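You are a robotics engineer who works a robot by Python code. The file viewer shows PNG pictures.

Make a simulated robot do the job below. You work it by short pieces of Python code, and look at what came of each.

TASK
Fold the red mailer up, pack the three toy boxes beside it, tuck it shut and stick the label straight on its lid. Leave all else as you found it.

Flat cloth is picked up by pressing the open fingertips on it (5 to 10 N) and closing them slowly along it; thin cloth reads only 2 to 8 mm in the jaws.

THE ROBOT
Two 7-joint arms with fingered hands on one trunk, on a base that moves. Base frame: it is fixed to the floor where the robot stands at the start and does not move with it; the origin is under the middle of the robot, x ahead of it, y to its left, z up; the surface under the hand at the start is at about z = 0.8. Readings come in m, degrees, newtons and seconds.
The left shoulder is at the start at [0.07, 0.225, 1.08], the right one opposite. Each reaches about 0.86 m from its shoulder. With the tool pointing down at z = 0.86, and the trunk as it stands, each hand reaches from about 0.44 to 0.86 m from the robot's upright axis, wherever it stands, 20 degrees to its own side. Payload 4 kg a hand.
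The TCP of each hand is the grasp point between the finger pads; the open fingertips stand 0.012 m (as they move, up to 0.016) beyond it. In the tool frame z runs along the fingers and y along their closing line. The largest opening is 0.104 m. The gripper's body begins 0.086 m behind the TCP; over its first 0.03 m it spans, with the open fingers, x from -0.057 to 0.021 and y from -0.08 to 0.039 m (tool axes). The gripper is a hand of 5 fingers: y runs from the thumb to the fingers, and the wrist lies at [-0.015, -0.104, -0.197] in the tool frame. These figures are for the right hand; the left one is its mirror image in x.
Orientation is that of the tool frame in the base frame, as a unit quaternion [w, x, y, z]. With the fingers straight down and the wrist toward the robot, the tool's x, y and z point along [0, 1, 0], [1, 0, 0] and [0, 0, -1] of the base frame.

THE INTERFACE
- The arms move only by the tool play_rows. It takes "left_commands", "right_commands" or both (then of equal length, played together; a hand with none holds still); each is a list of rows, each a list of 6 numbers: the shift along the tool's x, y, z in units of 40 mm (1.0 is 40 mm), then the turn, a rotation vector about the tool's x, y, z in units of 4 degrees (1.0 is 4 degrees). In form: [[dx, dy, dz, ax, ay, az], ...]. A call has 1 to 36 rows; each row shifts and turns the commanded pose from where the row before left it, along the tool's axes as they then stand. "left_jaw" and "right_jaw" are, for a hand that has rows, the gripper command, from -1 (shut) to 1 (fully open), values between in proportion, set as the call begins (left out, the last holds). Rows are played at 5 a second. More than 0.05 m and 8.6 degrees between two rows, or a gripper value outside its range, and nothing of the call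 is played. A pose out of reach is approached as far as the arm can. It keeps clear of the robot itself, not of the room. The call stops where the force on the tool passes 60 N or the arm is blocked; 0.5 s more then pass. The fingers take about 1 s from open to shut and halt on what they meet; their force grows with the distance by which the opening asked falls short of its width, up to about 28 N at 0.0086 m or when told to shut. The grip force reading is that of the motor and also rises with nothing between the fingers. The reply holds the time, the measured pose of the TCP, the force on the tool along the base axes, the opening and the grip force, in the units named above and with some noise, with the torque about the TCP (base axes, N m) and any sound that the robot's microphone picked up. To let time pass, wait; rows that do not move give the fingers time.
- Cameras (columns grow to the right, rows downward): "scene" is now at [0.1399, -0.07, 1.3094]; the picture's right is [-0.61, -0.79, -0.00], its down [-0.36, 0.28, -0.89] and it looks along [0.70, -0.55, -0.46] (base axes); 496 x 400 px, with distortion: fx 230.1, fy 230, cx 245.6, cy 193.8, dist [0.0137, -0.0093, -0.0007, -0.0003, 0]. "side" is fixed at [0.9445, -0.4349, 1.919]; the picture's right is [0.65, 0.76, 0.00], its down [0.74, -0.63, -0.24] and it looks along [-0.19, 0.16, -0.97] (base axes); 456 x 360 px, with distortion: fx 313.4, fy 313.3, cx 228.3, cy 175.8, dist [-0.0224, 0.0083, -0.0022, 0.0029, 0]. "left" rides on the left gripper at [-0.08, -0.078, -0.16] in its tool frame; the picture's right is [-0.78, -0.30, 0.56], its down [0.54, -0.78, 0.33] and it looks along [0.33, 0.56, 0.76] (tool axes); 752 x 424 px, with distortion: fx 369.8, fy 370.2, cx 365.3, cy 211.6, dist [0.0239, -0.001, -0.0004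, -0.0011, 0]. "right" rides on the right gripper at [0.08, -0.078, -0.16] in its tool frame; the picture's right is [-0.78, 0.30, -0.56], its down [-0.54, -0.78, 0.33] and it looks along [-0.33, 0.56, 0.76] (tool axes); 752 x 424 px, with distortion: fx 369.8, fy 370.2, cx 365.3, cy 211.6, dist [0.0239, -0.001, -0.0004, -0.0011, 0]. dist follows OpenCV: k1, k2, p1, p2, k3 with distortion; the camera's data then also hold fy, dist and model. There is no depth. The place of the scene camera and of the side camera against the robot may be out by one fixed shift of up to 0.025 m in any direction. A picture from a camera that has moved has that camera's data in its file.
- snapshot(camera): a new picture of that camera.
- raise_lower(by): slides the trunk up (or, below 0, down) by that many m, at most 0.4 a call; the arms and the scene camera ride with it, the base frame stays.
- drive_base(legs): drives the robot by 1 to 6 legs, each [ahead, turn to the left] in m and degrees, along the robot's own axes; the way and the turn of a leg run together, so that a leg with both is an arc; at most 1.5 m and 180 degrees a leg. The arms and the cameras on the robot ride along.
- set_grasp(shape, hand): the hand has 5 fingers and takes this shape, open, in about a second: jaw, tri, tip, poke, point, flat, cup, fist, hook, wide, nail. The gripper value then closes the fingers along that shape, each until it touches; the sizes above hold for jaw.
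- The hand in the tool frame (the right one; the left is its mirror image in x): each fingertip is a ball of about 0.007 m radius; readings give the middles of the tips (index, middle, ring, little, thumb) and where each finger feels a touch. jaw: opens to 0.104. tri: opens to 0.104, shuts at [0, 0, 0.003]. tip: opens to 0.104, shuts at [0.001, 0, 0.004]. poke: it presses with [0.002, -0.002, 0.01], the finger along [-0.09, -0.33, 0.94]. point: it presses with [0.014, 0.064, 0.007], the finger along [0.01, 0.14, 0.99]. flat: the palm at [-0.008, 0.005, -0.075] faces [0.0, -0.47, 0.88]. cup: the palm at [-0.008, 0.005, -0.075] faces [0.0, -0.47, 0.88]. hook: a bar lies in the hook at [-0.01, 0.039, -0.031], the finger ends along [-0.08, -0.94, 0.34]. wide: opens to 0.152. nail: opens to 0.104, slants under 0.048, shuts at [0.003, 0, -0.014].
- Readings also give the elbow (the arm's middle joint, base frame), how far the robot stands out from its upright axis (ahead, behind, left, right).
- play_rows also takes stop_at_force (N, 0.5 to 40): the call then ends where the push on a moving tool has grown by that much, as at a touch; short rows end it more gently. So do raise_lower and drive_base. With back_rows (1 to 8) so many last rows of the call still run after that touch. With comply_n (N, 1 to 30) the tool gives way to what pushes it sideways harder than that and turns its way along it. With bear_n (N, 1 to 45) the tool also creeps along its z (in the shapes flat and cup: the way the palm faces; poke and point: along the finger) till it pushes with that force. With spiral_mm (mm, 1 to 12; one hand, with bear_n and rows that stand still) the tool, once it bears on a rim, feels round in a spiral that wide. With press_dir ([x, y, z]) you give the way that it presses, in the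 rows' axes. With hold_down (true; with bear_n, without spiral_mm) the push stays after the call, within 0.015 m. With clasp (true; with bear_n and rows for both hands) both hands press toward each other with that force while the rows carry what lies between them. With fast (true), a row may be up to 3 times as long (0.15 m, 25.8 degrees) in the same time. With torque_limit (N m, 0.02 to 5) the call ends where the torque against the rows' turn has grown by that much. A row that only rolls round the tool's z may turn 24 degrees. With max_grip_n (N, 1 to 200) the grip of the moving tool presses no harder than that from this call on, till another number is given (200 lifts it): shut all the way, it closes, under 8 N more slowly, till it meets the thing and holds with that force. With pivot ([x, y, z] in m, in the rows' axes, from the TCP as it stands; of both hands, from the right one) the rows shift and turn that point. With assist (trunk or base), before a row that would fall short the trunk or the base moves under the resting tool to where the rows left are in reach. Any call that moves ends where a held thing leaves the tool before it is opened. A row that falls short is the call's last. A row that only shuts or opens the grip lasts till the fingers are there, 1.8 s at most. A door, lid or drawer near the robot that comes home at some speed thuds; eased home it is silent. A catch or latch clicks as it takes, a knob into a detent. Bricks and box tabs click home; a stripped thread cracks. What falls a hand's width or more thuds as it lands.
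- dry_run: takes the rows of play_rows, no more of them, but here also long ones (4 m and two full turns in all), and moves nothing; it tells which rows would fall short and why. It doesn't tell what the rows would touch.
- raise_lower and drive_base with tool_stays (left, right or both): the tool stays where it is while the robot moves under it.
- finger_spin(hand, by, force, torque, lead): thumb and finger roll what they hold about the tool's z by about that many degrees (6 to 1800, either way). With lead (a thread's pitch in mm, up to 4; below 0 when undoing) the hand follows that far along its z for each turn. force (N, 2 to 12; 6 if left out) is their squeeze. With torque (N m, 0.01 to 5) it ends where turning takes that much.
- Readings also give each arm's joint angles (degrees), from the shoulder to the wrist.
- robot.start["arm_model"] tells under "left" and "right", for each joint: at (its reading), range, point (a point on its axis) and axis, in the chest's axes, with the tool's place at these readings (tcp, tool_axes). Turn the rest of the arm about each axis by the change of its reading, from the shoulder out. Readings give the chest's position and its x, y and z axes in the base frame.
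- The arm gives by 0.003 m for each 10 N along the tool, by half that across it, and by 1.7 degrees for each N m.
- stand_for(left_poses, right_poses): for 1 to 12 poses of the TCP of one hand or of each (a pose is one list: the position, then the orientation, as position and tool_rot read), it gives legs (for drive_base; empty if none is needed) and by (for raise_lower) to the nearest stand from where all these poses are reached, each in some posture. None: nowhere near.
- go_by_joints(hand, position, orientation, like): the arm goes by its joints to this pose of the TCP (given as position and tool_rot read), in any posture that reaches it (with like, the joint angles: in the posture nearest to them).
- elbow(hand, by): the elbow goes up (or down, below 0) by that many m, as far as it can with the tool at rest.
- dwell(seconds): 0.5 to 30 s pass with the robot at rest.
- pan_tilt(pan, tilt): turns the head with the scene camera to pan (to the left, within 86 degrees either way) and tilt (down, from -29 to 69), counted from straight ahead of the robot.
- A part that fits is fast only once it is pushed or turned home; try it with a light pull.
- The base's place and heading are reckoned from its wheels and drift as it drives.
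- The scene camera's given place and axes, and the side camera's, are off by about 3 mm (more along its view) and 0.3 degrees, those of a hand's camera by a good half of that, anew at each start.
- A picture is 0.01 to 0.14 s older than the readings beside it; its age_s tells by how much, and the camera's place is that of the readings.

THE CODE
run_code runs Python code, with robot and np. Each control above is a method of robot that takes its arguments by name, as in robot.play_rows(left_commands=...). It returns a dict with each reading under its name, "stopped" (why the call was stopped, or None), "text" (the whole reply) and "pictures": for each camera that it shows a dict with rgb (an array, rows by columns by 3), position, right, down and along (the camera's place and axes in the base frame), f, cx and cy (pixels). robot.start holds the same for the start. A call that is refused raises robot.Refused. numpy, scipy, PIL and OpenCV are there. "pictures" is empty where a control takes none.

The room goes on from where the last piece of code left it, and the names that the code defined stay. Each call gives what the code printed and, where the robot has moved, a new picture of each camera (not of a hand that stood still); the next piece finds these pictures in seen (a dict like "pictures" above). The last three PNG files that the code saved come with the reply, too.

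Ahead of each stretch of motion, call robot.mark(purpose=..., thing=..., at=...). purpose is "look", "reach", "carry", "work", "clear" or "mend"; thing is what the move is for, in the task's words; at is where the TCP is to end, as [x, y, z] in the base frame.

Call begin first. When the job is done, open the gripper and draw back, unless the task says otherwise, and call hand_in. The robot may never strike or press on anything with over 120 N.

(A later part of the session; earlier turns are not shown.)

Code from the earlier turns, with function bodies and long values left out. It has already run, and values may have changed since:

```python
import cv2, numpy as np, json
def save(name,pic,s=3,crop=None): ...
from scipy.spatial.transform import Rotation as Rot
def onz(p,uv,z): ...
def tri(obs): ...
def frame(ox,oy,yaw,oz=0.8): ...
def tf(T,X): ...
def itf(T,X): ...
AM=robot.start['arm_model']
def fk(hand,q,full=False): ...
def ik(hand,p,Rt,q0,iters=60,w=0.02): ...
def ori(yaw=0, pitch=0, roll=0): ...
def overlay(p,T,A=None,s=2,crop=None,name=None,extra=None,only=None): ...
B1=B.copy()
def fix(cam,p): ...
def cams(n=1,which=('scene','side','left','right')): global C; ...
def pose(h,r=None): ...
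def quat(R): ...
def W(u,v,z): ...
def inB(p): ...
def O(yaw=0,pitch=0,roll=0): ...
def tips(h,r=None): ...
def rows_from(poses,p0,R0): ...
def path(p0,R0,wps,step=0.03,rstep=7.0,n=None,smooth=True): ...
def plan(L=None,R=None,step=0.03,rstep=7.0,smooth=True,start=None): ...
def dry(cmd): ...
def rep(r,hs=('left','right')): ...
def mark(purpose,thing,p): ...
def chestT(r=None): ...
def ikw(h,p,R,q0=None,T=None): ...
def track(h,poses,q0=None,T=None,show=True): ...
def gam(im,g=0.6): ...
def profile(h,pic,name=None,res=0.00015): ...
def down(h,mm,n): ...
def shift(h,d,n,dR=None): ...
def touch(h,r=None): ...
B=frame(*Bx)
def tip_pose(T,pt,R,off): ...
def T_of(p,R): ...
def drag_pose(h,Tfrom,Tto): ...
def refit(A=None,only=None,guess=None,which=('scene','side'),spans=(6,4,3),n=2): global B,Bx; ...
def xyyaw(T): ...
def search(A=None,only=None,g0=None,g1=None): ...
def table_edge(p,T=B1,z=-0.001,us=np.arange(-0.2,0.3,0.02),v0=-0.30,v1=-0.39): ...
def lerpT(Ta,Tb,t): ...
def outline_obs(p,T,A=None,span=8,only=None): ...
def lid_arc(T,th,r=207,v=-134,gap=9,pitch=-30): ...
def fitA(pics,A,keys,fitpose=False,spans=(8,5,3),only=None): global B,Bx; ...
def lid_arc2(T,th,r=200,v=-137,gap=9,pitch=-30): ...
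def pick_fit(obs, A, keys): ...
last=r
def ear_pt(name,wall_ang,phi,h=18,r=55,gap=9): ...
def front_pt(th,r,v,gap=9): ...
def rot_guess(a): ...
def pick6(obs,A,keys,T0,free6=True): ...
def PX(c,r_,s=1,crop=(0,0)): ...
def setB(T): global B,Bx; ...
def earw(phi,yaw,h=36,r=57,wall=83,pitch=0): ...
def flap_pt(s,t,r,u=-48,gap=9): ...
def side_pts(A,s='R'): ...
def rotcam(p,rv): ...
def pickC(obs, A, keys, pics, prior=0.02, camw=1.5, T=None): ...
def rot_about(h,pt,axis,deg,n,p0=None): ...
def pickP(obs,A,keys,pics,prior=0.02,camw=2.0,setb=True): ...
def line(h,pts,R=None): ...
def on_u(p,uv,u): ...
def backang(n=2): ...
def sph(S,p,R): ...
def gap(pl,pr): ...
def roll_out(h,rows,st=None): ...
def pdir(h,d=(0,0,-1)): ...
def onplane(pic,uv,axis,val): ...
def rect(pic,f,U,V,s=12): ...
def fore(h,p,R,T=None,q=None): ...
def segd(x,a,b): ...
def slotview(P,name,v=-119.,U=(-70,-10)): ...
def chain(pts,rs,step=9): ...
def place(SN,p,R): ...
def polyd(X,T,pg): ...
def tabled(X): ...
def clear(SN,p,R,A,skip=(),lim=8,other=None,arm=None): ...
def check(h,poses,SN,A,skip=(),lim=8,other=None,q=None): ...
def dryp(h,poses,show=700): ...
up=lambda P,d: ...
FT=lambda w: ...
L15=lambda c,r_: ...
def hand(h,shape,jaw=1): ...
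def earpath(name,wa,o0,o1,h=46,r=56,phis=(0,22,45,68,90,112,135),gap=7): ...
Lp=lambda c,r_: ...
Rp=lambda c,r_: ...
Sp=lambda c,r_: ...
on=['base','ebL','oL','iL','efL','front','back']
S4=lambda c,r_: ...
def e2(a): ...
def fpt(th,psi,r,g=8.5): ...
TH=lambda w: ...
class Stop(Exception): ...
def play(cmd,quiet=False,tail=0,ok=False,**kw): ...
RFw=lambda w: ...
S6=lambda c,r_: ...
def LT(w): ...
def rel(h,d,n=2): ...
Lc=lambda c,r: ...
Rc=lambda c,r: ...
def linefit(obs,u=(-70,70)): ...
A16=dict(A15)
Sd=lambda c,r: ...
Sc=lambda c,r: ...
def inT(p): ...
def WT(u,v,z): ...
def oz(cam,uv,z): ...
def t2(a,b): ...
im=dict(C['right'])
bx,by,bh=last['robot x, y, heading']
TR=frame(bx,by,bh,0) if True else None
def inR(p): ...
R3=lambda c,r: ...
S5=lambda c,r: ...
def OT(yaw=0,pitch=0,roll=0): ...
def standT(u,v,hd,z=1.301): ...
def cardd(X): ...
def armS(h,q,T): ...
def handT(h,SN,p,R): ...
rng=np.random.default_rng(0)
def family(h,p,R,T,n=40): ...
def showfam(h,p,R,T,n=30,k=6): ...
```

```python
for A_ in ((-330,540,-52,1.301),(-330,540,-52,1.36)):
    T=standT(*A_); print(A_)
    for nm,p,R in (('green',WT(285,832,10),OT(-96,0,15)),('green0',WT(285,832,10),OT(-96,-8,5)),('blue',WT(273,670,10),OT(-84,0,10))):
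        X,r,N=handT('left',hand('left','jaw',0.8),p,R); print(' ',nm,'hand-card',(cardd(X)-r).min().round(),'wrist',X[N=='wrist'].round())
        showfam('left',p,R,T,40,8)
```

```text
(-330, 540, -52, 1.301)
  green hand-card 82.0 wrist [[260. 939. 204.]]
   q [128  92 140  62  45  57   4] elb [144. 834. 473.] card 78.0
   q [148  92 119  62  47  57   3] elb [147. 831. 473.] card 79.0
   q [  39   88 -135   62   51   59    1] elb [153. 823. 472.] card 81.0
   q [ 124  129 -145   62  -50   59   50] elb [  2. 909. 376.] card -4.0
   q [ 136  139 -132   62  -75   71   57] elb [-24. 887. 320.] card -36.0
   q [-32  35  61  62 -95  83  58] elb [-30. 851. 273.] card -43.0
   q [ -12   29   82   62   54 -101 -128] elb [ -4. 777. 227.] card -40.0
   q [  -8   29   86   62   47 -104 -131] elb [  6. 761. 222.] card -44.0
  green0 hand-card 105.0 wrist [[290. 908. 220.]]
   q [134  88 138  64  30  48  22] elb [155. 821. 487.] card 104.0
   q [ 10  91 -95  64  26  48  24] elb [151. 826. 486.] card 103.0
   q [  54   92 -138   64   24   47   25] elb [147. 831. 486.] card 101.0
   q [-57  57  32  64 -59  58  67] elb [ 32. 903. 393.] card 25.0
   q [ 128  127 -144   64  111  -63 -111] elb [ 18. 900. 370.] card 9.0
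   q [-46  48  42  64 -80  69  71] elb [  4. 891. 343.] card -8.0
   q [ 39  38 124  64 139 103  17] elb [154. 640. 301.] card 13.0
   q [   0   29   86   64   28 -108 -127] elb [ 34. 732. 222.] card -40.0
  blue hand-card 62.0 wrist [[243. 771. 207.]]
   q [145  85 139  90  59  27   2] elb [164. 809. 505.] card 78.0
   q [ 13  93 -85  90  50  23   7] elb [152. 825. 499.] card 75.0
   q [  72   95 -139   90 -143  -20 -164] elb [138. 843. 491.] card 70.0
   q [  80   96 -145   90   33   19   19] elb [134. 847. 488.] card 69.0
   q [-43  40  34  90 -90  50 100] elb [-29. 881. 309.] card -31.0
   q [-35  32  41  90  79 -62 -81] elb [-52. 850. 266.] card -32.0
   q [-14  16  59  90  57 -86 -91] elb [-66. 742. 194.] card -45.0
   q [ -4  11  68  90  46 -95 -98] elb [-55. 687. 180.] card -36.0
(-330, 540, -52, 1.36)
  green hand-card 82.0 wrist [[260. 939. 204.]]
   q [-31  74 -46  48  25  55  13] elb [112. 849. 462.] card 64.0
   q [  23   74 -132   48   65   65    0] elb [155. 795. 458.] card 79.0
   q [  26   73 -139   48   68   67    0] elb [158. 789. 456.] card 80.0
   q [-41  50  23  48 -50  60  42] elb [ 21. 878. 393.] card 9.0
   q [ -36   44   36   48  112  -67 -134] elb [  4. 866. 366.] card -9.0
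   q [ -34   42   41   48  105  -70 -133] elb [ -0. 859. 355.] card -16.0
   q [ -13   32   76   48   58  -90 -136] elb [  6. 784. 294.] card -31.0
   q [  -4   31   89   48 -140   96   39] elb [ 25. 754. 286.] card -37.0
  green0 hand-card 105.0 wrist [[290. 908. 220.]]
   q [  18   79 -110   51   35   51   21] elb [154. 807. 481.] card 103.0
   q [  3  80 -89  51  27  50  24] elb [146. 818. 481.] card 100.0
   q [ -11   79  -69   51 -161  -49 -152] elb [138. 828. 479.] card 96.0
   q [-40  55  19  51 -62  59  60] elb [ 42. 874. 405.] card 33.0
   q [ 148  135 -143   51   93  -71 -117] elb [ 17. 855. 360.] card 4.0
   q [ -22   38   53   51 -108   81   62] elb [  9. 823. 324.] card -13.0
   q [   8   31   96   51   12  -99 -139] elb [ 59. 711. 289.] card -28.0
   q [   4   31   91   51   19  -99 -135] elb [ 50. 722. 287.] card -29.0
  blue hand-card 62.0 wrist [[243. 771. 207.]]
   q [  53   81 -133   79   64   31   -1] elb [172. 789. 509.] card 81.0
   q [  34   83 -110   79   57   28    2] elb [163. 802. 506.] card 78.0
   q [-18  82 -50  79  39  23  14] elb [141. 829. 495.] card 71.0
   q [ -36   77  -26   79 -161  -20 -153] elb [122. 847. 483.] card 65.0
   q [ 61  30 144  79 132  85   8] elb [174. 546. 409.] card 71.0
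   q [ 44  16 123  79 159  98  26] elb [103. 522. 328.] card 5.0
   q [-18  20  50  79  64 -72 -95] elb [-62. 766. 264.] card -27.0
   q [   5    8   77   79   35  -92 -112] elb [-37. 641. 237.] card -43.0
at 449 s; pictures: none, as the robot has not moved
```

```python
for A_ in ((-395,590,-54,1.301),(-395,590,-54,1.26)):
    T=standT(*A_); print(A_)
    for nm,p,R in (('green0',WT(285,832,10),OT(-96,-8,8)),('green1',WT(285,832,10),OT(-96,-12,12)),('blue',WT(273,670,10),OT(-84,0,10))):
        X,r,N=handT('left',hand('left','jaw',0.8),p,R); print(' ',nm,'hand-card',(cardd(X)-r).min().round(),'wrist',X[N=='wrist'].round())
        showfam('left',p,R,T,50,8)
def boxT(u,v,yaw):
    T=np.eye(4); T[:3,:3]=B1[:3,:3]@Rot.from_euler('z',yaw,degrees=True).as_matrix(); T[:3,3]=WT(u,v,0); return T
p,R=pose('left'); G=np.eye(4); G[:3,:3]=R; G[:3,3]=p; G=np.linalg.inv(B)@G
u0,v0,_=inT(B[:3,3]); y0=np.degrees(np.arctan2(*(B1[:3,:3].T@B[:3,0])[1::-1])); print(u0,v0,y0)
ts=np.linspace(0,1,19)[1:]; s=ts
Bs=[boxT(u0+(-85-u0)*k+15*np.sin(np.pi*k),v0+(150-v0)*k,y0+(-50-y0)*k) for k in s]
ps=[((T@G)[:3,3],(T@G)[:3,:3]) for T in Bs]
cmd={'left_commands':rows_from(ps,p,R)}; dry(cmd)
```

```text
(-395, 590, -54, 1.301)
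  green0 hand-card 96.0 wrist [[279. 909. 220.]]
   q [  61   86 -143   56   26   48   30] elb [107. 841. 470.] card 77.0
   q [  46   87 -126   56   23   47   31] elb [104. 846. 469.] card 76.0
   q [  33   87 -111   56   20   47   32] elb [102. 849. 468.] card 75.0
   q [156  93 132  56  12  46  36] elb [ 93. 860. 464.] card 71.0
   q [ 62  52 144  56 105  81  13] elb [140. 692. 394.] card 67.0
   q [ 146  128 -143   56   97  -69 -108] elb [-12. 900. 329.] card -22.0
   q [ 161  138 -125   56   69  -84 -110] elb [-22. 854. 273.] card -35.0
   q [  -3   35   72   56   43  -96 -118] elb [ -9. 793. 242.] card -35.0
  green1 hand-card 82.0 wrist [[262. 896. 223.]]
   q [-46  91 -32  64  24  37  27] elb [101. 852. 485.] card 72.0
   q [-10  91 -67  64  22  37  28] elb [ 99. 856. 484.] card 71.0
   q [  47   91 -123   64   20   37   29] elb [ 96. 858. 484.] card 70.0
   q [-58  68  21  64 -46  42  66] elb [ 24. 921. 421.] card 29.0
   q [ 138  128 -144   64   98  -59 -104] elb [-23. 917. 345.] card -14.0
   q [  42   35  118   64  -34  -96 -159] elb [ 92. 648. 301.] card -16.0
   q [ -21   38   56   64   66  -80 -107] elb [-44. 857. 262.] card -41.0
   q [  -7   32   70   64 -136   92   65] elb [-33. 797. 230.] card -36.0
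  blue hand-card 62.0 wrist [[243. 771. 207.]]
   q [  79   87 -143   79 -148  -22 -149] elb [109. 840. 479.] card 59.0
   q [   0   88  -60   79 -160  -21 -141] elb [100. 851. 471.] card 54.0
   q [-45  82  -7  79  -9  20  60] elb [ 80. 875. 450.] card 42.0
   q [-46  77   0  79 -26  22  73] elb [ 65. 887. 434.] card 33.0
   q [-41  63  14  79 -66  33  97] elb [ 19. 906. 375.] card -2.0
   q [-31  48  26  79  91 -49 -78] elb [-26. 891. 307.] card -33.0
   q [-13  28  47  79  63 -75 -84] elb [-66. 803. 218.] card -39.0
   q [  7  16  68  79  38 -93 -99] elb [-57. 693. 191.] card -40.0
(-395, 590, -54, 1.26)
  green0 hand-card 96.0 wrist [[279. 909. 220.]]
   q [-55 100 -36  64  39  50  24] elb [120. 820. 472.] card 83.0
   q [-27  96 -54  64  26  47  30] elb [106. 844. 470.] card 77.0
   q [ -7  95 -70  64  20  46  33] elb [100. 853. 468.] card 74.0
   q [  58   96 -125   64    5   45   42] elb [ 83. 877. 459.] card 66.0
   q [ 138  127 -137   64  -81   70   77] elb [-18. 918. 311.] card -33.0
   q [ -26   44   55   64   76  -85 -103] elb [-29. 879. 251.] card -32.0
   q [ -11   38   67   64   54  -97 -109] elb [-20. 824. 211.] card -39.0
   q [   4   34   80   64 -150  107   61] elb [  5. 765. 197.] card -34.0
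  green1 hand-card 82.0 wrist [[262. 896. 223.]]
   q [139  78 133  71  43  41  17] elb [118. 822. 488.] card 79.0
   q [ 26  98 -97  71  14  36  34] elb [ 88. 870. 479.] card 66.0
   q [ 97  63 142  71  81  60   4] elb [153. 726. 460.] card 85.0
   q [ 114  116 -143   71  123  -47 -106] elb [  3. 938. 391.] card 13.0
   q [ -52   55   42   71  102  -58 -100] elb [-25. 935. 337.] card -19.0
   q [ 42  33 110  71 152 104  25] elb [ 87. 641. 254.] card -43.0
   q [ -22   38   60   71   65  -86 -103] elb [-47. 863. 224.] card -41.0
   q [   4   30   81   71 -152  104   60] elb [-11. 752. 183.] card -43.0
  blue hand-card 62.0 wrist [[243. 771. 207.]]
   q [-61 113 -25  86  73  38   8] elb [144. 755. 501.] card 72.0
   q [-21  97 -44  86  34  22  31] elb [108. 841. 478.] card 58.0
   q [  7  95 -68  86  22  20  40] elb [ 99. 855. 470.] card 53.0
   q [  87   97 -138   86  -10   20   65] elb [ 77. 883. 445.] card 40.0
   q [-58  70  25  86 124 -28 -83] elb [ 34. 914. 388.] card 8.0
   q [-49  62  26  86 108 -37 -75] elb [ 10. 920. 350.] card -18.0
   q [ 53  15 109  86 156 104  38] elb [ 58. 529. 265.] card -35.0
   q [   7   17   67   86 -141   98   86] elb [-54. 698. 152.] card -32.0
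-69.2 -228.0 34.24974518541221
dry 18 : every row is in reach
left fingertips at the last pose, as now bent (base frame): [[0.653, -0.317, 0.831], [0.664, -0.329, 0.83], [0.677, -0.341, 0.832], [0.689, -0.352, 0.844], [0.671, -0.307, 0.831]]
at 449 s; pictures: scene, side
```

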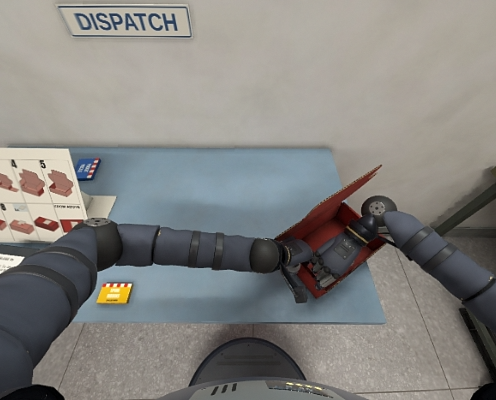

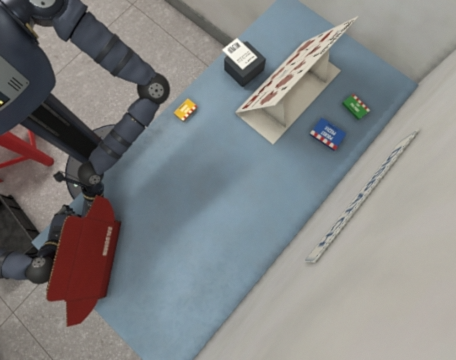

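```python
def baseT(r=None):
    bx,by,bh=(r or last)['robot x, y, heading']; return frame(bx,by,bh,0)
def WR(x,y,z): return tf(baseT(),np.array([x,y,z]))
def ORb(yaw=0,pitch=0,roll=0): return baseT()[:3,:3]@ori(yaw,pitch,roll)
p,R=pose('right')
wps=[(p+[0,0,0.045]-B[:3,1]*0.015-B[:3,0]*0.012,R),(WR(0.315,-0.20,0.97),ORb(95,22,0)),(WR(0.32,-0.19,1.0),ORb(55,40,0))]
cmd=plan(R=wps); dry(cmd)
Lo=place(hand('left','jaw',-0.85),*pose('left'))
A16.update(oL=90,sL=90,iL=90,lid=20)
q=check('right',path(p,R,wps),hand('right','nail',-0.25),A16,other=Lo,lim=15)
```

```text
dry 14 : every row is in reach
right fingertips at the last pose, as now bent (base frame): [[0.522, -0.732, 1.012], [0.512, -0.775, 1.017], [0.522, -0.789, 1.022], [0.53, -0.798, 1.027], [0.504, -0.769, 0.977]]
0 [-70  90  94] [ 28  52 -50  99 105 -87 -99]  
1 [-73  86 114] [ 31  56 -54 102 110 -84 -98]  
2 [-74  88 128] [ 29  60 -51 105 113 -80 -95]  
3 [-76  91 141] [ 24  63 -46 108 115 -75 -91]  
4 [-78  95 151] [ 17  65 -39 112 116 -71 -88]  
5 [-80  98 160] [  8  66 -30 115 117 -67 -85]  
6 [-80 101 167] [ -2  66 -20 118 116 -64 -81]  
7 [-80 102 173] [-13  63  -9 120 115 -62 -79]  
8 [-79 103 179] [-21  56   2 123 111 -63 -76]  
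9 [-77 104 185] [-26  47  10 125 107 -65 -73]  
10 [-76 105 190] [-29  38  15 127 103 -66 -71]  
11 [-74 106 194] [-31  30  20 129 100 -67 -69]  
12 [-73 107 197] [-32  23  23 131  98 -68 -69]  
13 [-70 107 199] [-34  16  24 132  96 -66 -69]
at 449 s; pictures: scene, side
```

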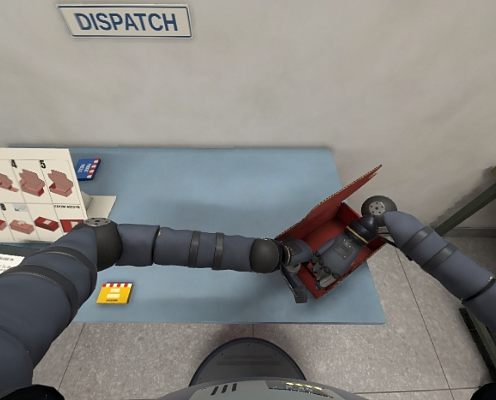

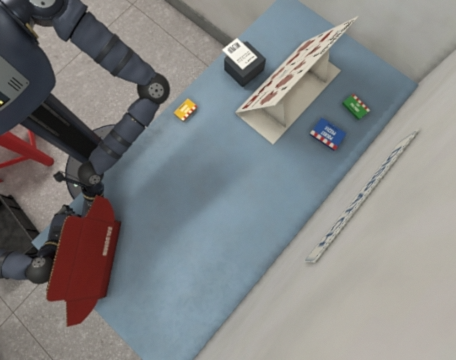

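```python
p,R=pose('right')
pk=WR(0.31,-0.26,1.0)
wps=[(p+[0,0,0.05]-B[:3,1]*0.02-B[:3,0]*0.012,R),(WR(0.315,-0.23,0.975),ORb(95,22,0)),(pk,ORb(55,40,0))]
cmd=plan(R=wps,rstep=8); r=dry(cmd)
assert 'every row' in r['text']
mark('clear','red mailer',pk)
r=play(cmd)
p,R=pose('left'); G=np.eye(4); G[:3,:3]=R; G[:3,3]=p+[0,0,0.002]; G=np.linalg.inv(B)@G
ts=np.linspace(0,1,21)[1:]; s=0.75*ts+0.25*(1-np.cos(np.pi*ts))/2
Bs=[boxT(u0+(-85-u0)*k+15*np.sin(np.pi*k),v0+(150-v0)*k,y0+(-50-y0)*k) for k in s]
ps=[((T@G)[:3,3],(T@G)[:3,:3]) for T in Bs]
cmd={'left_commands':rows_from(ps,p,R)}; r=dry(cmd)
assert 'every row' in r['text']
mark('carry','red mailer',ps[-1][0])
r=play(cmd,tail=1,max_grip_n=18)
setB(Bs[-1]); rep(r,('left',))
cams(3)
overlay(C['scene'],B,A16,4,(110,130,330,330),'a.png',only=on)
```

```text
dry 12 : every row is in reach
right fingertips at the last pose, as now bent (base frame): [[0.521, -0.802, 1.013], [0.512, -0.845, 1.018], [0.522, -0.86, 1.024], [0.53, -0.869, 1.028], [0.503, -0.839, 0.978]]
t 451.5 stopped: None base [0.1768, -0.6, 8.2] chest z 1.3001
  > left_touch: [[-0.0066, 0.0046, 0.0034], [0.0103, 0.005, 0.0019], -, -, [-0.0002, -0.0052, 0.0018]]
  > right joints allow a turn about the tool's z of: [40.0, -170.0]
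  > stops so far: 1, the hardest at 64 N
  right tcp [-118.5   57.8  181.7] F [ 0.2 -0.3  0.1] w 0.0392 g 0.1 idx [-109.    64.1  208.9] thumb [-148.1   49.3  175. ] q [-52  42  26 124 128 -46 -93] elb [-567.  123.  337.]
dry 20 : every row is in reach
left fingertips at the last pose, as now bent (base frame): [[0.652, -0.317, 0.833], [0.665, -0.328, 0.833], [0.675, -0.341, 0.834], [0.687, -0.352, 0.845], [0.67, -0.306, 0.832]]
t 456.9 stopped: None base [0.1768, -0.6, 8.2] chest z 1.3004
  > left_touch: [[-0.0074, 0.0058, 0.0042], [0.0097, 0.0048, 0.0023], [0.0268, 0.0039, -0.0004], -, [0.0005, -0.0039, 0.0015]]
  > left joints allow a turn about the tool's z of: [50.0, -90.0]
  > stops so far: 1, the hardest at 64 N
  left tcp [322.8 329.5  33.4] F [ 0.1 -0.1 -0.4] w 0.0075 g 18.2 idx [311.2 334.7  30.8] thumb [331.3 332.   30.8] q [  72   16 -124   30  -35   88   44] elb [245. 483. 388.]
t 456.9 stopped: None base [0.1768, -0.6, 8.2] chest z 1.3004
  > left_touch: [[-0.0074, 0.0058, 0.0042], [0.0097, 0.0048, 0.0023], [0.0268, 0.0039, -0.0004], -, [0.0005, -0.0039, 0.0015]]
  > left joints allow a turn about the tool's z of: [50.0, -90.0]
  > stops so far: 1, the hardest at 64 N
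  left tcp [  4.2 123.3  33.4] F [ 0.1  0.1 -0.4] w 0.0075 g 18.2 idx [ -2.1 112.3  30.8] thumb [  2.6 131.9  30.8] q [  72   16 -124   30  -35   88   44] elb [-156.   61.  388.]
at 457 s; pictures: scene, right, left, side, a.png
```

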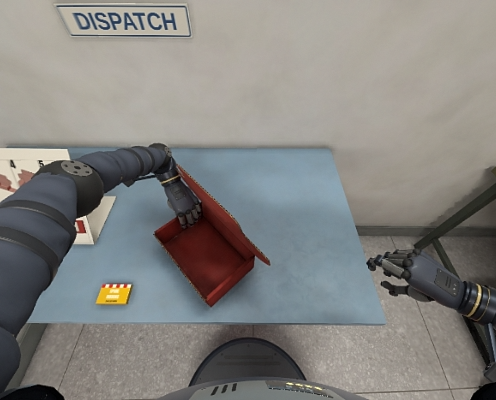

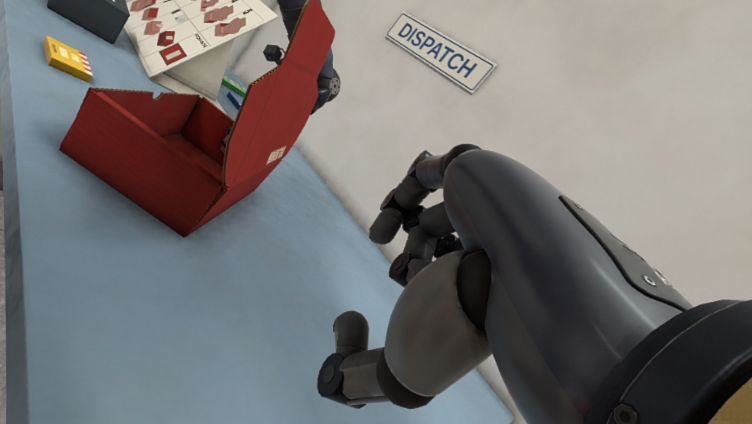

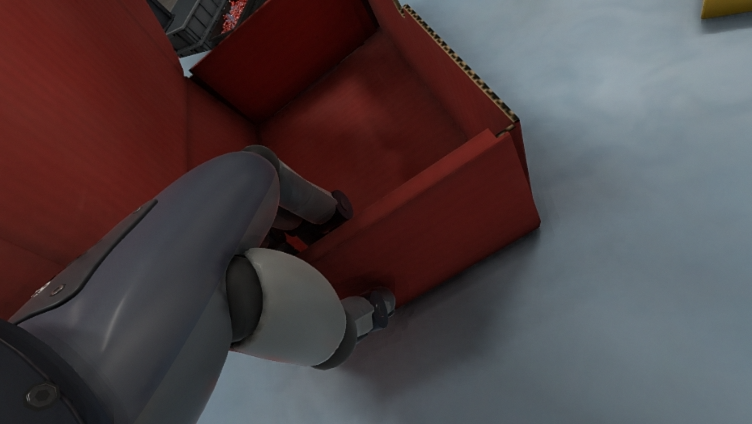

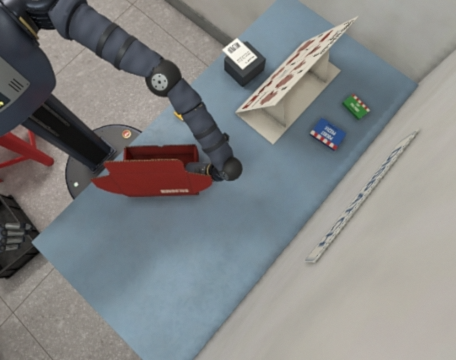

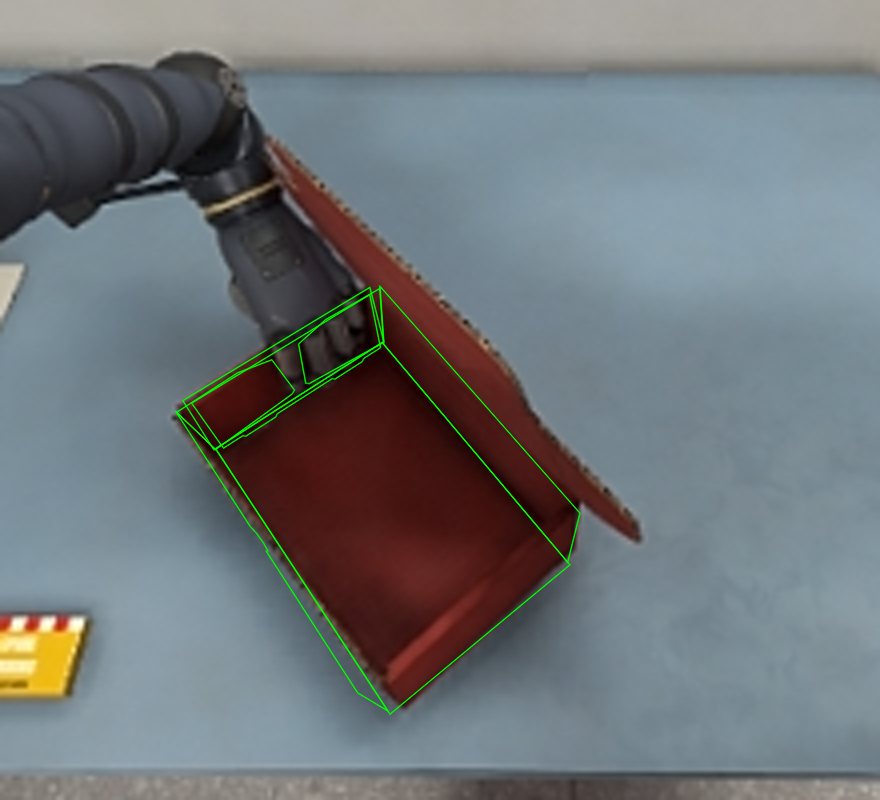

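```python
cams(8)
save('a.png',C['scene'],10,(85,270,145,320))
save('b.png',gam(C['right']['rgb'],0.7),4,(20,0,350,250))
save('c.png',gam(C['scene']['rgb'],0.7),6,(140,150,290,320))
```

```text
at 457 s; pictures: a.png, b.png, c.png
```

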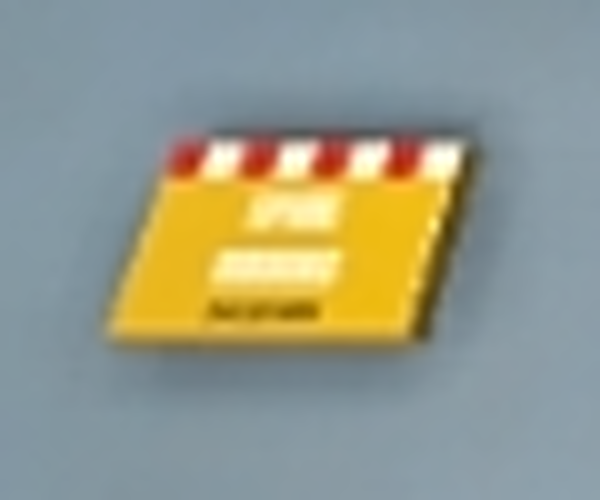

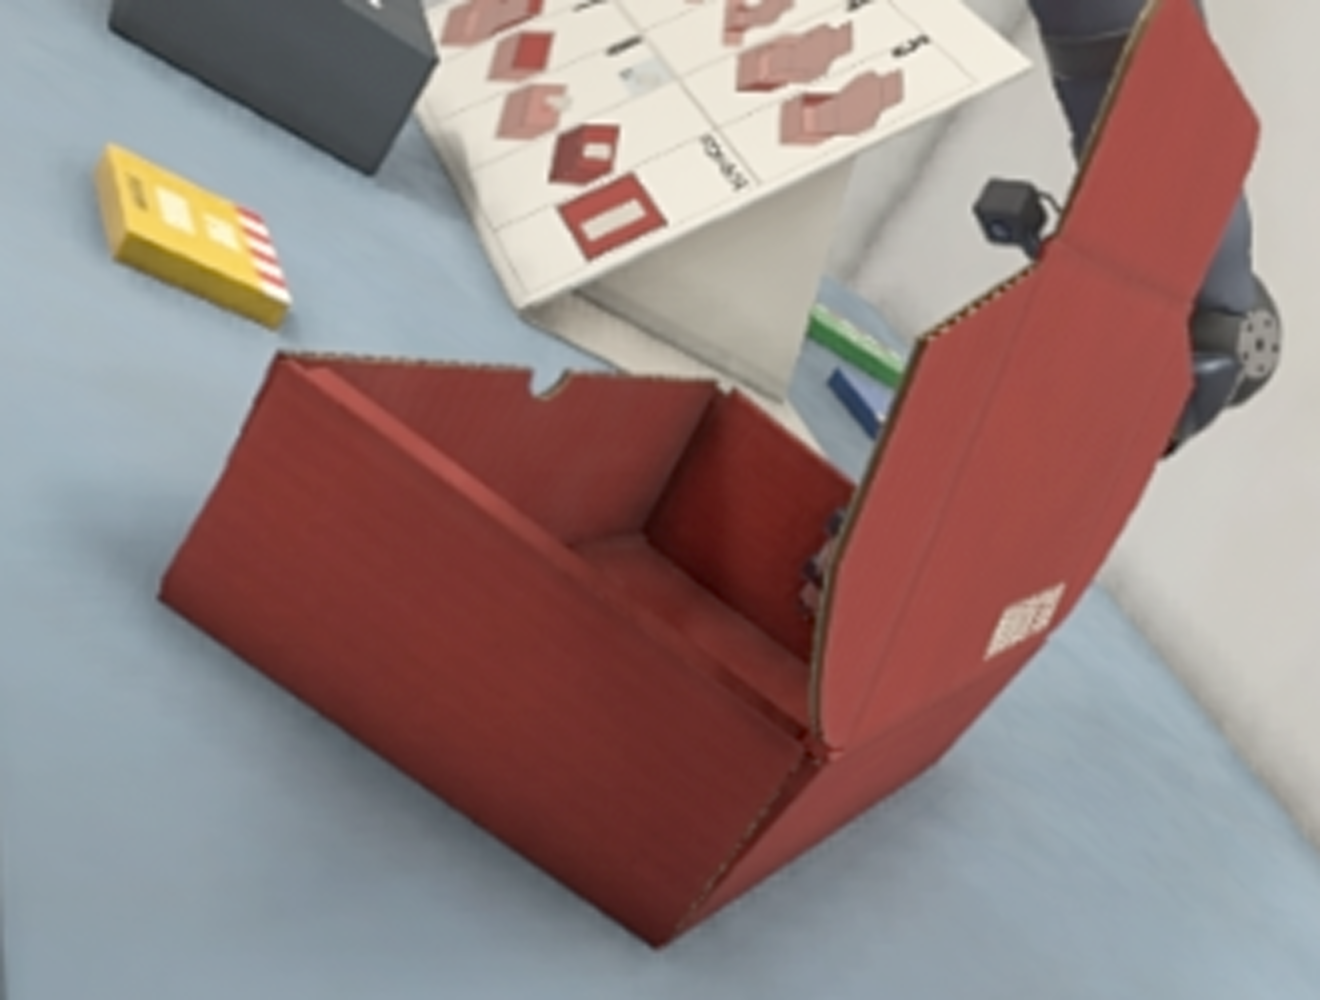

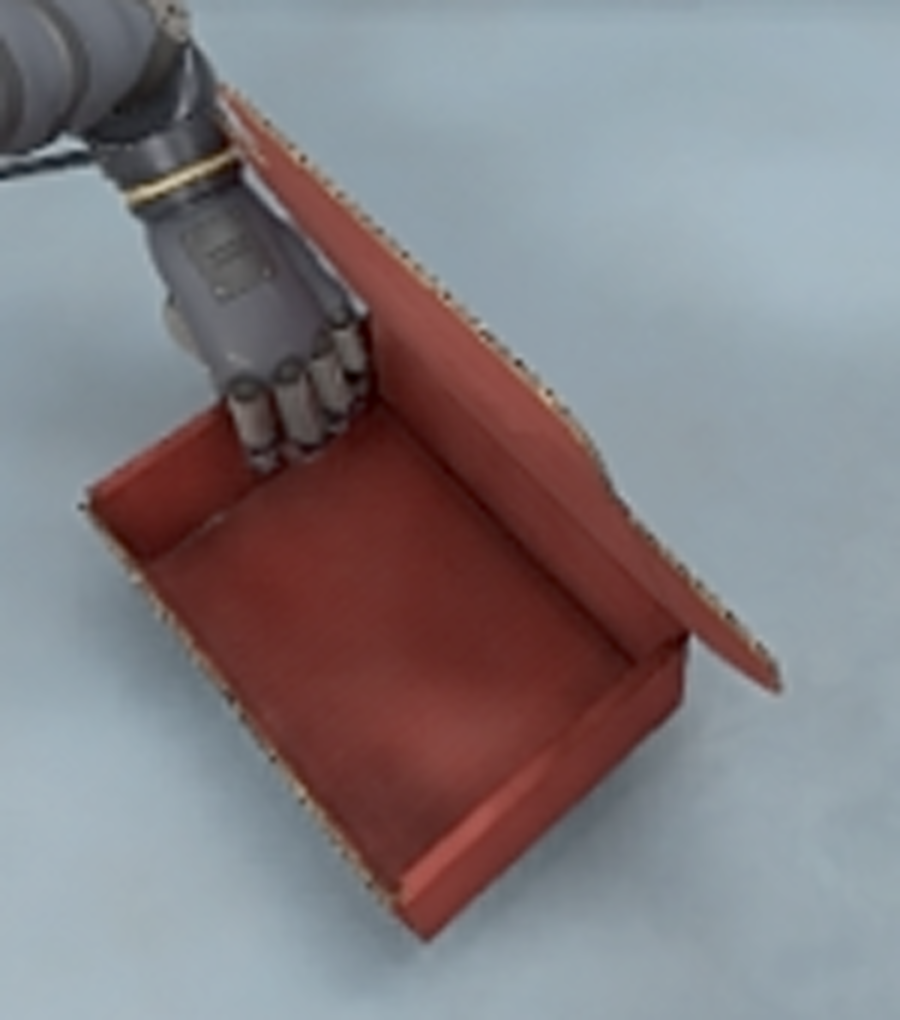

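```python
S6=lambda c,r:PX(c,r,6,(140,150)); R4=lambda c,r:PX(c,r,4,(20,0)); S10=lambda c,r:PX(c,r,10,(85,270))
obs=[('scene','front',-77.5,123,S6(85,505)),('scene','front',-77.5,-123,S6(388,897)),('scene','oR',-80.5,0,S6(428,940)),('scene','oR',80.5,0,S6(682,707)),('scene','oR',80.5,-80,S6(685,637)),
('scene','dR',126,-68,S6(780,692)),('scene','dL',126,68,S6(222,88)),
('right','oR',-80.5,0,R4(160,597)),('right','oR',80.5,0,R4(658,948)),('right','front',-77.5,-123,R4(278,353)),('right','front',-77.5,123,R4(722,380)),('right','dR',126,-68,R4(920,340)),('right','lid',155.5,-114.5,R4(1043,255)),('right','lid',155.5,114.5,R4(1193,305)),('right','oR',80.5,-80,R4(803,745))]
A17,P=pickP(obs,A16,['front','back','lid','tuck','dL','dR','oR'],C)
print(np.degrees(np.arctan2(*(B1[:3,:3].T@B[:3,0])[1::-1])))
ys=[S10(105,335),S10(410,335),S10(468,141),S10(172,141)]; yr=[R4(108,146),R4(128,232),R4(292,295),R4(262,213)]
Y=[tri([(C['scene'],a),(P['right'],b)]) for a,b in zip(ys,yr)]
for x,e in Y: print(inT(x),e)
print('foot',[inT(onz(P['right'],R4(*p),0.800)) for p in [(113,258),(278,328)]],[inT(onz(C['scene'],S10(*p),0.800)) for p in [(428,342),(487,147)]])
```

```text
{'front': 85.5, 'back': 76.3, 'lid': 29.8, 'tuck': 0.0, 'dL': -4.5, 'dR': 1.2, 'oR': 88.3} shift [2.8 1.2 3.1] B1 [-82.3 148.6] cam [0.29 0.22 0.05] res [ 0.  -0.5 -0.   1.1 -0.7  0.6  0.3 -0.5  1.2  1.  -1.7 -6.2  1.7  3.1
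 -1.  -0.9  1.   0.3  0.3 -0.3 -0.7  1.2 -0.2 -0.   0.8 -1.7 -1.2  2.7
  1.3 -0.5]
-46.8555051151659
[-224.   427.    12.5] [array([ 0.1, -0.3]), array([-0.5, -0.2])]
[-223.6  345.8   12.9] [array([ 0.1, -0.1]), array([-0.3, -0.1])]
[-175.5  344.    17.8] [array([-0. ,  0.1]), array([0.2, 0.1])]
[-175.1  427.1   15.6] [array([ 0. , -0.1]), array([-0.2, -0.1])]
foot [array([-222.2,  352.8,   -1. ]), array([-171.5,  355.1,   -1. ])] [array([-222.7,  347.1,   -1. ]), array([-171.4,  347.1,   -1. ])]
at 457 s; pictures: none, as the robot has not moved
```

```python
A17.update(back=83,lid=22,dL=0,dR=0,front=84,oR=90)
pY=WT(-198.5,384,13.5); RY=OT(0,0,0)
p,R=pose('left')
wps=[(W(-8,124,70),O(-88,4,0)),(W(-25,132,108),O(-80,4,3)),(WT(-130,345,105),OT(-55,2,0)),(pY+[0,0,0.04],OT(-6,0,0)),(pY,RY)]
cmd=plan(L=wps,rstep=8); r=dry(cmd)
q=check('left',path(p,R,wps,0.03,8),hand('left','jaw',0.35),A17,lim=10)
pY2=W(0,50,16.5); RY2=O(0,0,0)
wps2=[(pY+[0,0,0.06],OT(-5,0,0)),(W(-105,90,118),O(18,0,0)),(W(-25,55,108),O(2,0,0)),(W(-2,50,55),RY2),(pY2,RY2)]
q=check('left',path(pY,RY,wps2,0.03,8),hand('left','jaw',0.0),A17,lim=10,q=q)
```

```text
dry 20 : every row is in reach
left fingertips at the last pose, as now bent (base frame): [[0.445, -0.19, 0.811], [0.442, -0.174, 0.813], [0.44, -0.156, 0.815], [0.443, -0.141, 0.828], [0.425, -0.187, 0.813]]
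0 [ -4 123  60] [  70   29 -101   48  -54   85   54]  lid/lit:7 dL/palm:4
1 [-15 127  90] [ 69  37 -94  59 -57  84  61]  
2 [-27 132 108] [ 68  43 -89  66 -58  81  66]  
3 [-40 134 108] [ 65  48 -86  71 -59  77  72]  
4 [-55 133 108] [ 62  53 -83  76 -60  72  79]  
5 [-71 130 108] [ 59  58 -80  82 -61  67  85]  
6 [-89 126 107] [ 55  63 -77  88 -62  61  91]  
7 [-106  121  107] [ 51  68 -75  93 -63  55  97]  
8 [-124  116  107] [ 47  73 -74  99 -64  49 103]  
9 [-142  110  106] [ 43  77 -73 103 -66  42 109]  
10 [-158  105  106] [ 39  82 -72 108 -68  34 116]  
11 [-173  100  105] [ 36  85 -72 112 -72  27 125]  
12 [-187   96  104] [ 31  89 -71 115 -80  20 138]  
13 [-203   92  100] [ 27  92 -71 119 -96  14 158]  
14 [-218   87   94] [  92   95 -137  121 -119   14  170] !8 
15 [-232   82   85] [ 123  116 -145  126 -123   32  170] !110 
16 [-243   79   74] [ 140  145 -145  126 -127   57  159] !89 
17 [-250   77   62] [ 137  145 -145  127 -135   52  170] !107 
18 [-251   76   46] [ 140  145 -145  128 -144   56  170] !148 
19 [-251   76   14] [ 142  145 -145  128 -151   56  170] !203 table/mid:3
0 [-251   76   47] [ 141  145 -145  129 -146   58  170] !155 
1 [-251   76   72] [ 140  145 -145  131 -141   59  170] !118 
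2 [-244   78   85] [ 140  145 -145  130 -137   59  170] !98 
3 [-221   82   97] [ 144  145 -145  131 -135   63  170] !103 
4 [-188   87  107] [ 151  145 -145  131 -135   68  169] !126 
5 [-152   91  114] [ 157  145 -145  131 -135   73  168] !158 
6 [-119   92  118] [ 162  145 -145  131 -135   76  168] !190 
7 [-92  86 118] [ 165  145 -145  132 -135   77  166] !217 
8 [-63  73 116] [ 166  145 -145  134 -135   75  167] !243 
9 [-36  60 111] [ 165  116 -145  142 -137   70  170] !359 
10 [-19  53 103] [   9   41  -24  115 -131   66  168]  
11 [-6 51 75] [   3   21  -10  110 -140   76  150]  
12 [-1 50 45] [   2   17   -9  105 -141   74  145]  
13 [ 0 50 16] [   2   16   -9  101 -142   69  142]  base/mid:3 table/mid:6
at 457 s; pictures: scene, side
```

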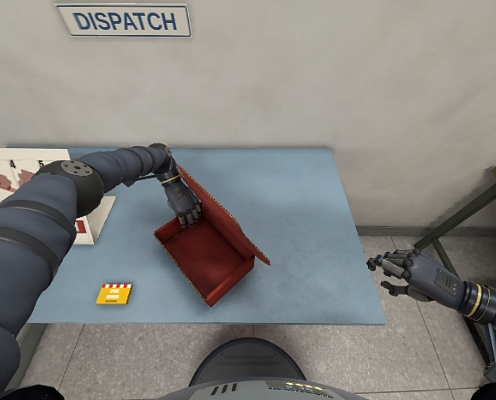

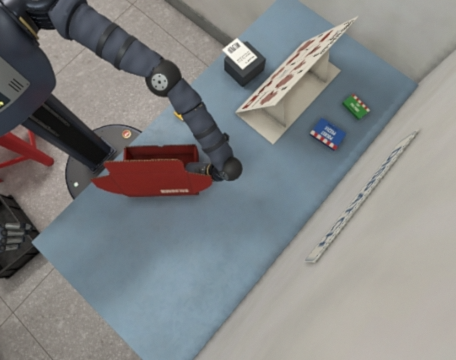

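```python
mark('reach','yellow toy box',pY)
wps=[(W(-8,124,70),O(-88,4,0)),(W(-25,132,108),O(-80,4,3)),(WT(-130,345,105),OT(-55,2,0)),(pY+[0,0,0.04],OT(-6,0,0)),(pY+[0,0,0.012],RY)]
cmd=plan(L=wps,rstep=8)
cmd['left_commands']=[[0]*6]+cmd['left_commands']
r=play(cmd,left_jaw=0.38)
print([inT(x) for x in tips('left')])
cams(3)
Yc=[WT(u,v,13) for u in (-223.5,-173.5) for v in (346,428)]
overlay(C['left'],None,None,1.5,None,'a.png',extra=Yc)
```

```text
t 464.6 stopped: None base [0.1768, -0.6, 8.2] chest z 1.3
  > left joints allow a turn about the tool's z of: [290.0, -10.0]
  > stops so far: 1, the hardest at 64 N
  left tcp [-251.9   78.9   28.2] F [ 0.1  0.2 -0.2] w 0.0704 g 0.1 idx [-217.4  106.    23.3] thumb [-281.5   47.9   24.9] q [ -34   13   26  121 -145   58  163] elb [-477. -264.  224.]
[array([-153.6,  379.6,   23.3]), array([-153.6,  397.5,   24.5]), array([-154. ,  414.1,   27.7]), array([-152.9,  428.1,   40.4]), array([-239.8,  386.7,   24.9])]
at 465 s; pictures: scene, left, side, a.png
```

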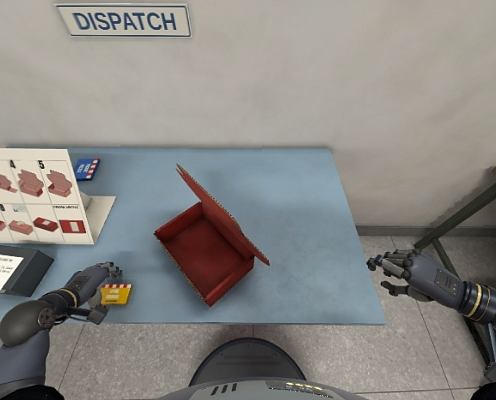

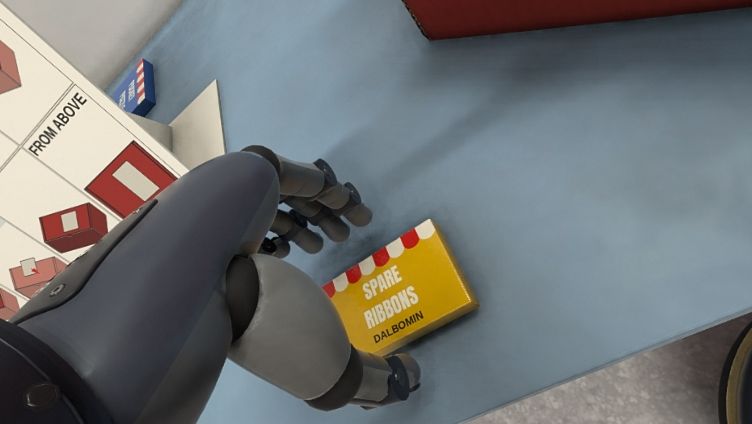

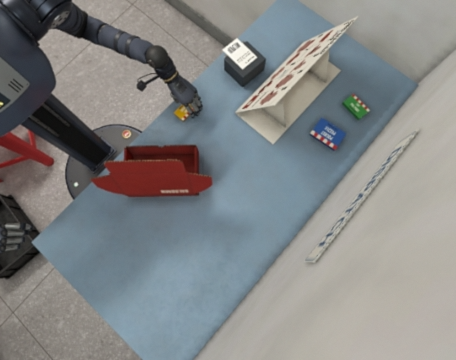

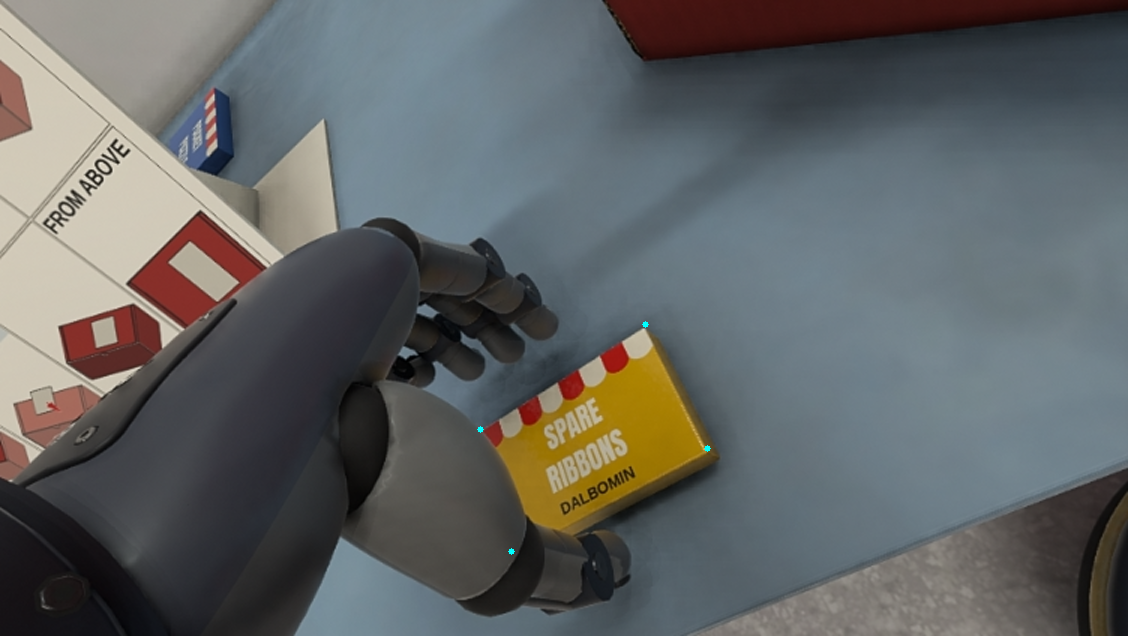

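```python
r=play(rel('left',(0,0,-12),2),tail=1)
print([inT(x) for x in tips('left')])
r=play({'left_commands':[[0]*6]},left_jaw=-1,max_grip_n=10)
print([inT(x) for x in tips('left')])
pg,Rg=pose('left'); print(inT(pg))
assert 0.044<r['left_gripper_width']<0.056
pY2=W(0,52,inT(pg)[2]+3.5); RY2=O(0,0,0)
wps2=[(pg+[0,0,0.065],OT(-5,0,0)),(W(-115,85,116),O(18,0,0)),(W(-28,56,106),O(2,0,0)),(W(-3,52,58),RY2),(pY2+[0,0,0.008],RY2)]
cmd=plan(L=wps2,rstep=8); d=dry(cmd); assert 'every row' in d['text']
mark('carry','yellow toy box',pY2)
r=play(cmd,tail=1)
cams(3)
overlay(C['scene'],B,A17,4,(110,130,330,330),'a.png',only=on)
```

```text
t 465.4 stopped: None base [0.1768, -0.6, 8.2] chest z 1.3
  > left joints allow a turn about the tool's z of: [290.0, -20.0]
  > stops so far: 1, the hardest at 64 N
  left tcp [-251.2   77.9   15. ] F [0.9 0.1 0.1] w 0.0704 g 0.0 idx [-216.6  104.9   10.2] thumb [-280.9   47.    11.6] q [ -33   13   25  119 -145   56  161] elb [-475. -265.  222.]
[array([-153.9,  378.4,   10.2]), array([-153.8,  396.3,   11.4]), array([-154.2,  412.8,   14.7]), array([-153. ,  426.8,   27.5]), array([-240.1,  385.7,   11.6])]
t 466.9 stopped: None base [0.1768, -0.6, 8.2] chest z 1.3
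  > left_mean force: [-0.05, 0.04, 0.06]
  > left_touch: [[-0.0065, 0.0233, 0.0042], [0.0105, 0.0226, 0.0044], [0.0275, 0.0225, 0.002], -, [0.0002, -0.0253, 0.0031]]
  > right_mean force: [0.28, -0.08, -0.14]
  > left joints allow a turn about the tool's z of: [290.0, -20.0]
  > stops so far: 1, the hardest at 64 N
  left tcp [-251.4   77.9   15.1] F [-1.2  0.2  0.1] w 0.0454 g 9.7 idx [-226.6   94.6   11. ] thumb [-271.9   54.2   11.5] q [ -33   13   25  119 -145   56  161] elb [-475. -265.  222.]
[array([-168.2,  378.6,   11. ]), array([-168.8,  396.8,   11.6]), array([-170.4,  413.7,   14.6]), array([-154.3,  428.2,   26.3]), array([-228.7,  384. ,   11.5])]
[-197.4  385.2   15.1]
dry 13 : every row is in reach
left fingertips at the last pose, as now bent (base frame): [[0.632, -0.386, 0.822], [0.642, -0.372, 0.822], [0.652, -0.358, 0.826], [0.673, -0.357, 0.838], [0.587, -0.344, 0.823]]
t 470.1 stopped: None base [0.1768, -0.6, 8.2] chest z 1.3003
  > left_touch: [[-0.006, 0.0241, 0.0045], [0.0096, 0.0234, 0.0043], [0.027, 0.0231, 0.0028], -, [0.0003, -0.0257, 0.0025]]
  > left joints allow a turn about the tool's z of: [300.0, -20.0]
  > stops so far: 1, the hardest at 64 N
  left tcp [ 0.9 51.3 22.7] F [ 0.2  0.1 -0.1] w 0.0443 g 10.1 idx [30.1 44.8 18.6] thumb [-30.4  51.8  19.8] q [   2   17   -9  101 -141   70  143] elb [-351. -111.  186.]
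at 470 s; pictures: scene, left, side, a.png
```

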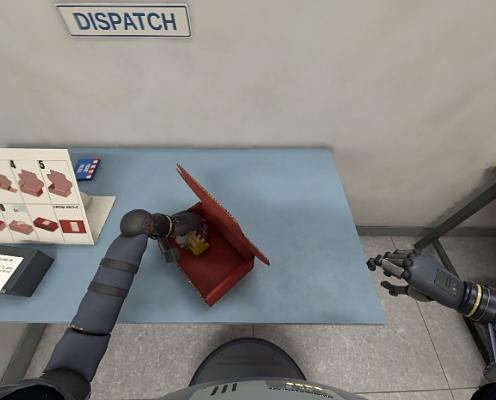

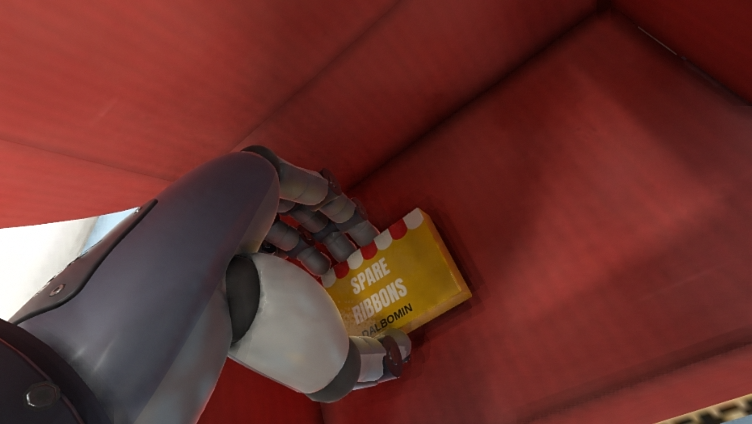

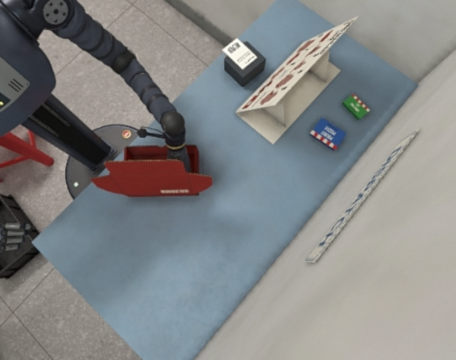

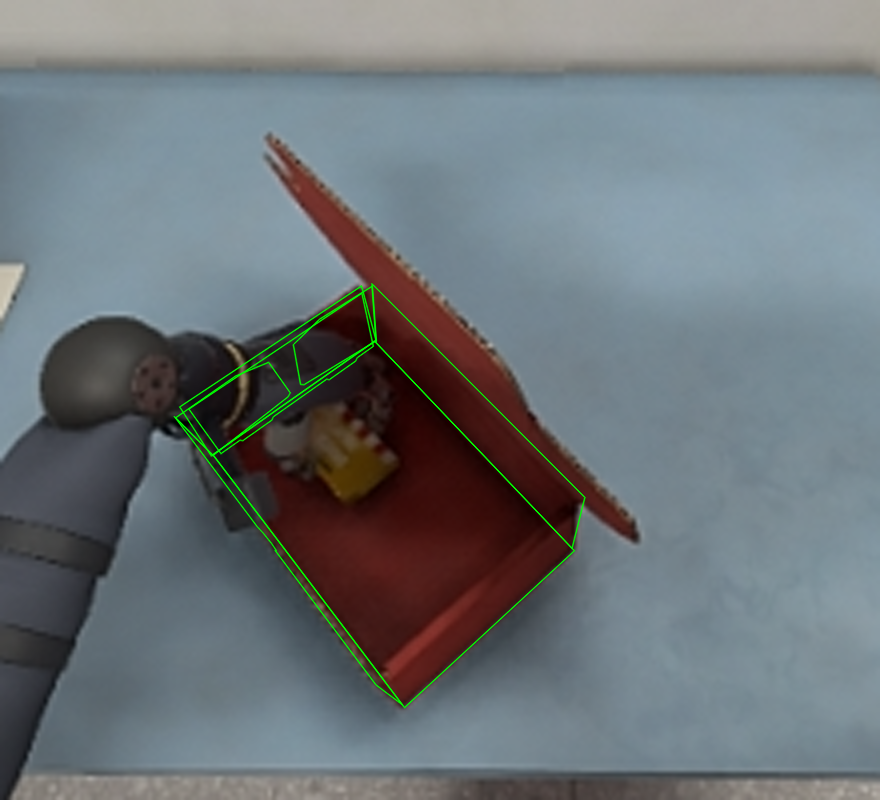

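```python
r=play(rel('left',(0,0,-7),2),ok=True,stop_at_force=1.5)
pT=WR(0.47,0.28,1.165); RT=ORb(-35,0,0)
F=showfam('left',pT,RT,chestT(),60,12)
```

```text
t 470.9 stopped: None base [0.1768, -0.6, 8.2] chest z 1.3003
  > left_touch: [[-0.0061, 0.0239, 0.0041], [0.0094, 0.0228, 0.0029], [0.0269, 0.0224, 0.0026], -, [0.0006, -0.0266, 0.0037]]
  > left joints allow a turn about the tool's z of: [300.0, -20.0]
  > stops so far: 1, the hardest at 64 N
  left tcp [ 0.2 51.8 17.5] F [-0.4 -0.6  1.1] w 0.0443 g 10.0 idx [29.4 45.3 13.4] thumb [-31.1  52.4  14.6] q [   2   17   -9  101 -141   69  142] elb [-353. -117.  183.]
   q [-14 145  -5 121  -6  16 129] elb [-354.  425.  755.] card 357.0
   q [-14 139  -1 121 149 -18 -29] elb [-361.  452.  735.] card 357.0
   q [-14 138  -1 121 -32  19 152] elb [-361.  453.  734.] card 357.0
   q [-14 131   4 121 -52  24 169] elb [-368.  483.  704.] card 357.0
   q [-27 110  30 121 102 -45   6] elb [-371.  541.  598.] card 357.0
   q [ 79  78 -66 121  90 -66   8] elb [-355.  553.  491.] card 357.0
   q [ 70  77 -55 121  89 -69   8] elb [-352.  552.  479.] card 357.0
   q [ 44  67 -23 121  82 -82   7] elb [-333.  535.  415.] card 350.0
   q [ 37  52  -7 121  74 -97   4] elb [-303.  494.  348.] card 331.0
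   q [  36   45   -2  121   70 -105    2] elb [-288.  468.  322.] card 318.0
   q [  36   43    0  121   69 -107    1] elb [-282.  459.  315.] card 311.0
   q [  36   39    2  121   66 -110   -1] elb [-275.  445.  305.] card 302.0
at 471 s; pictures: scene, left, side
```

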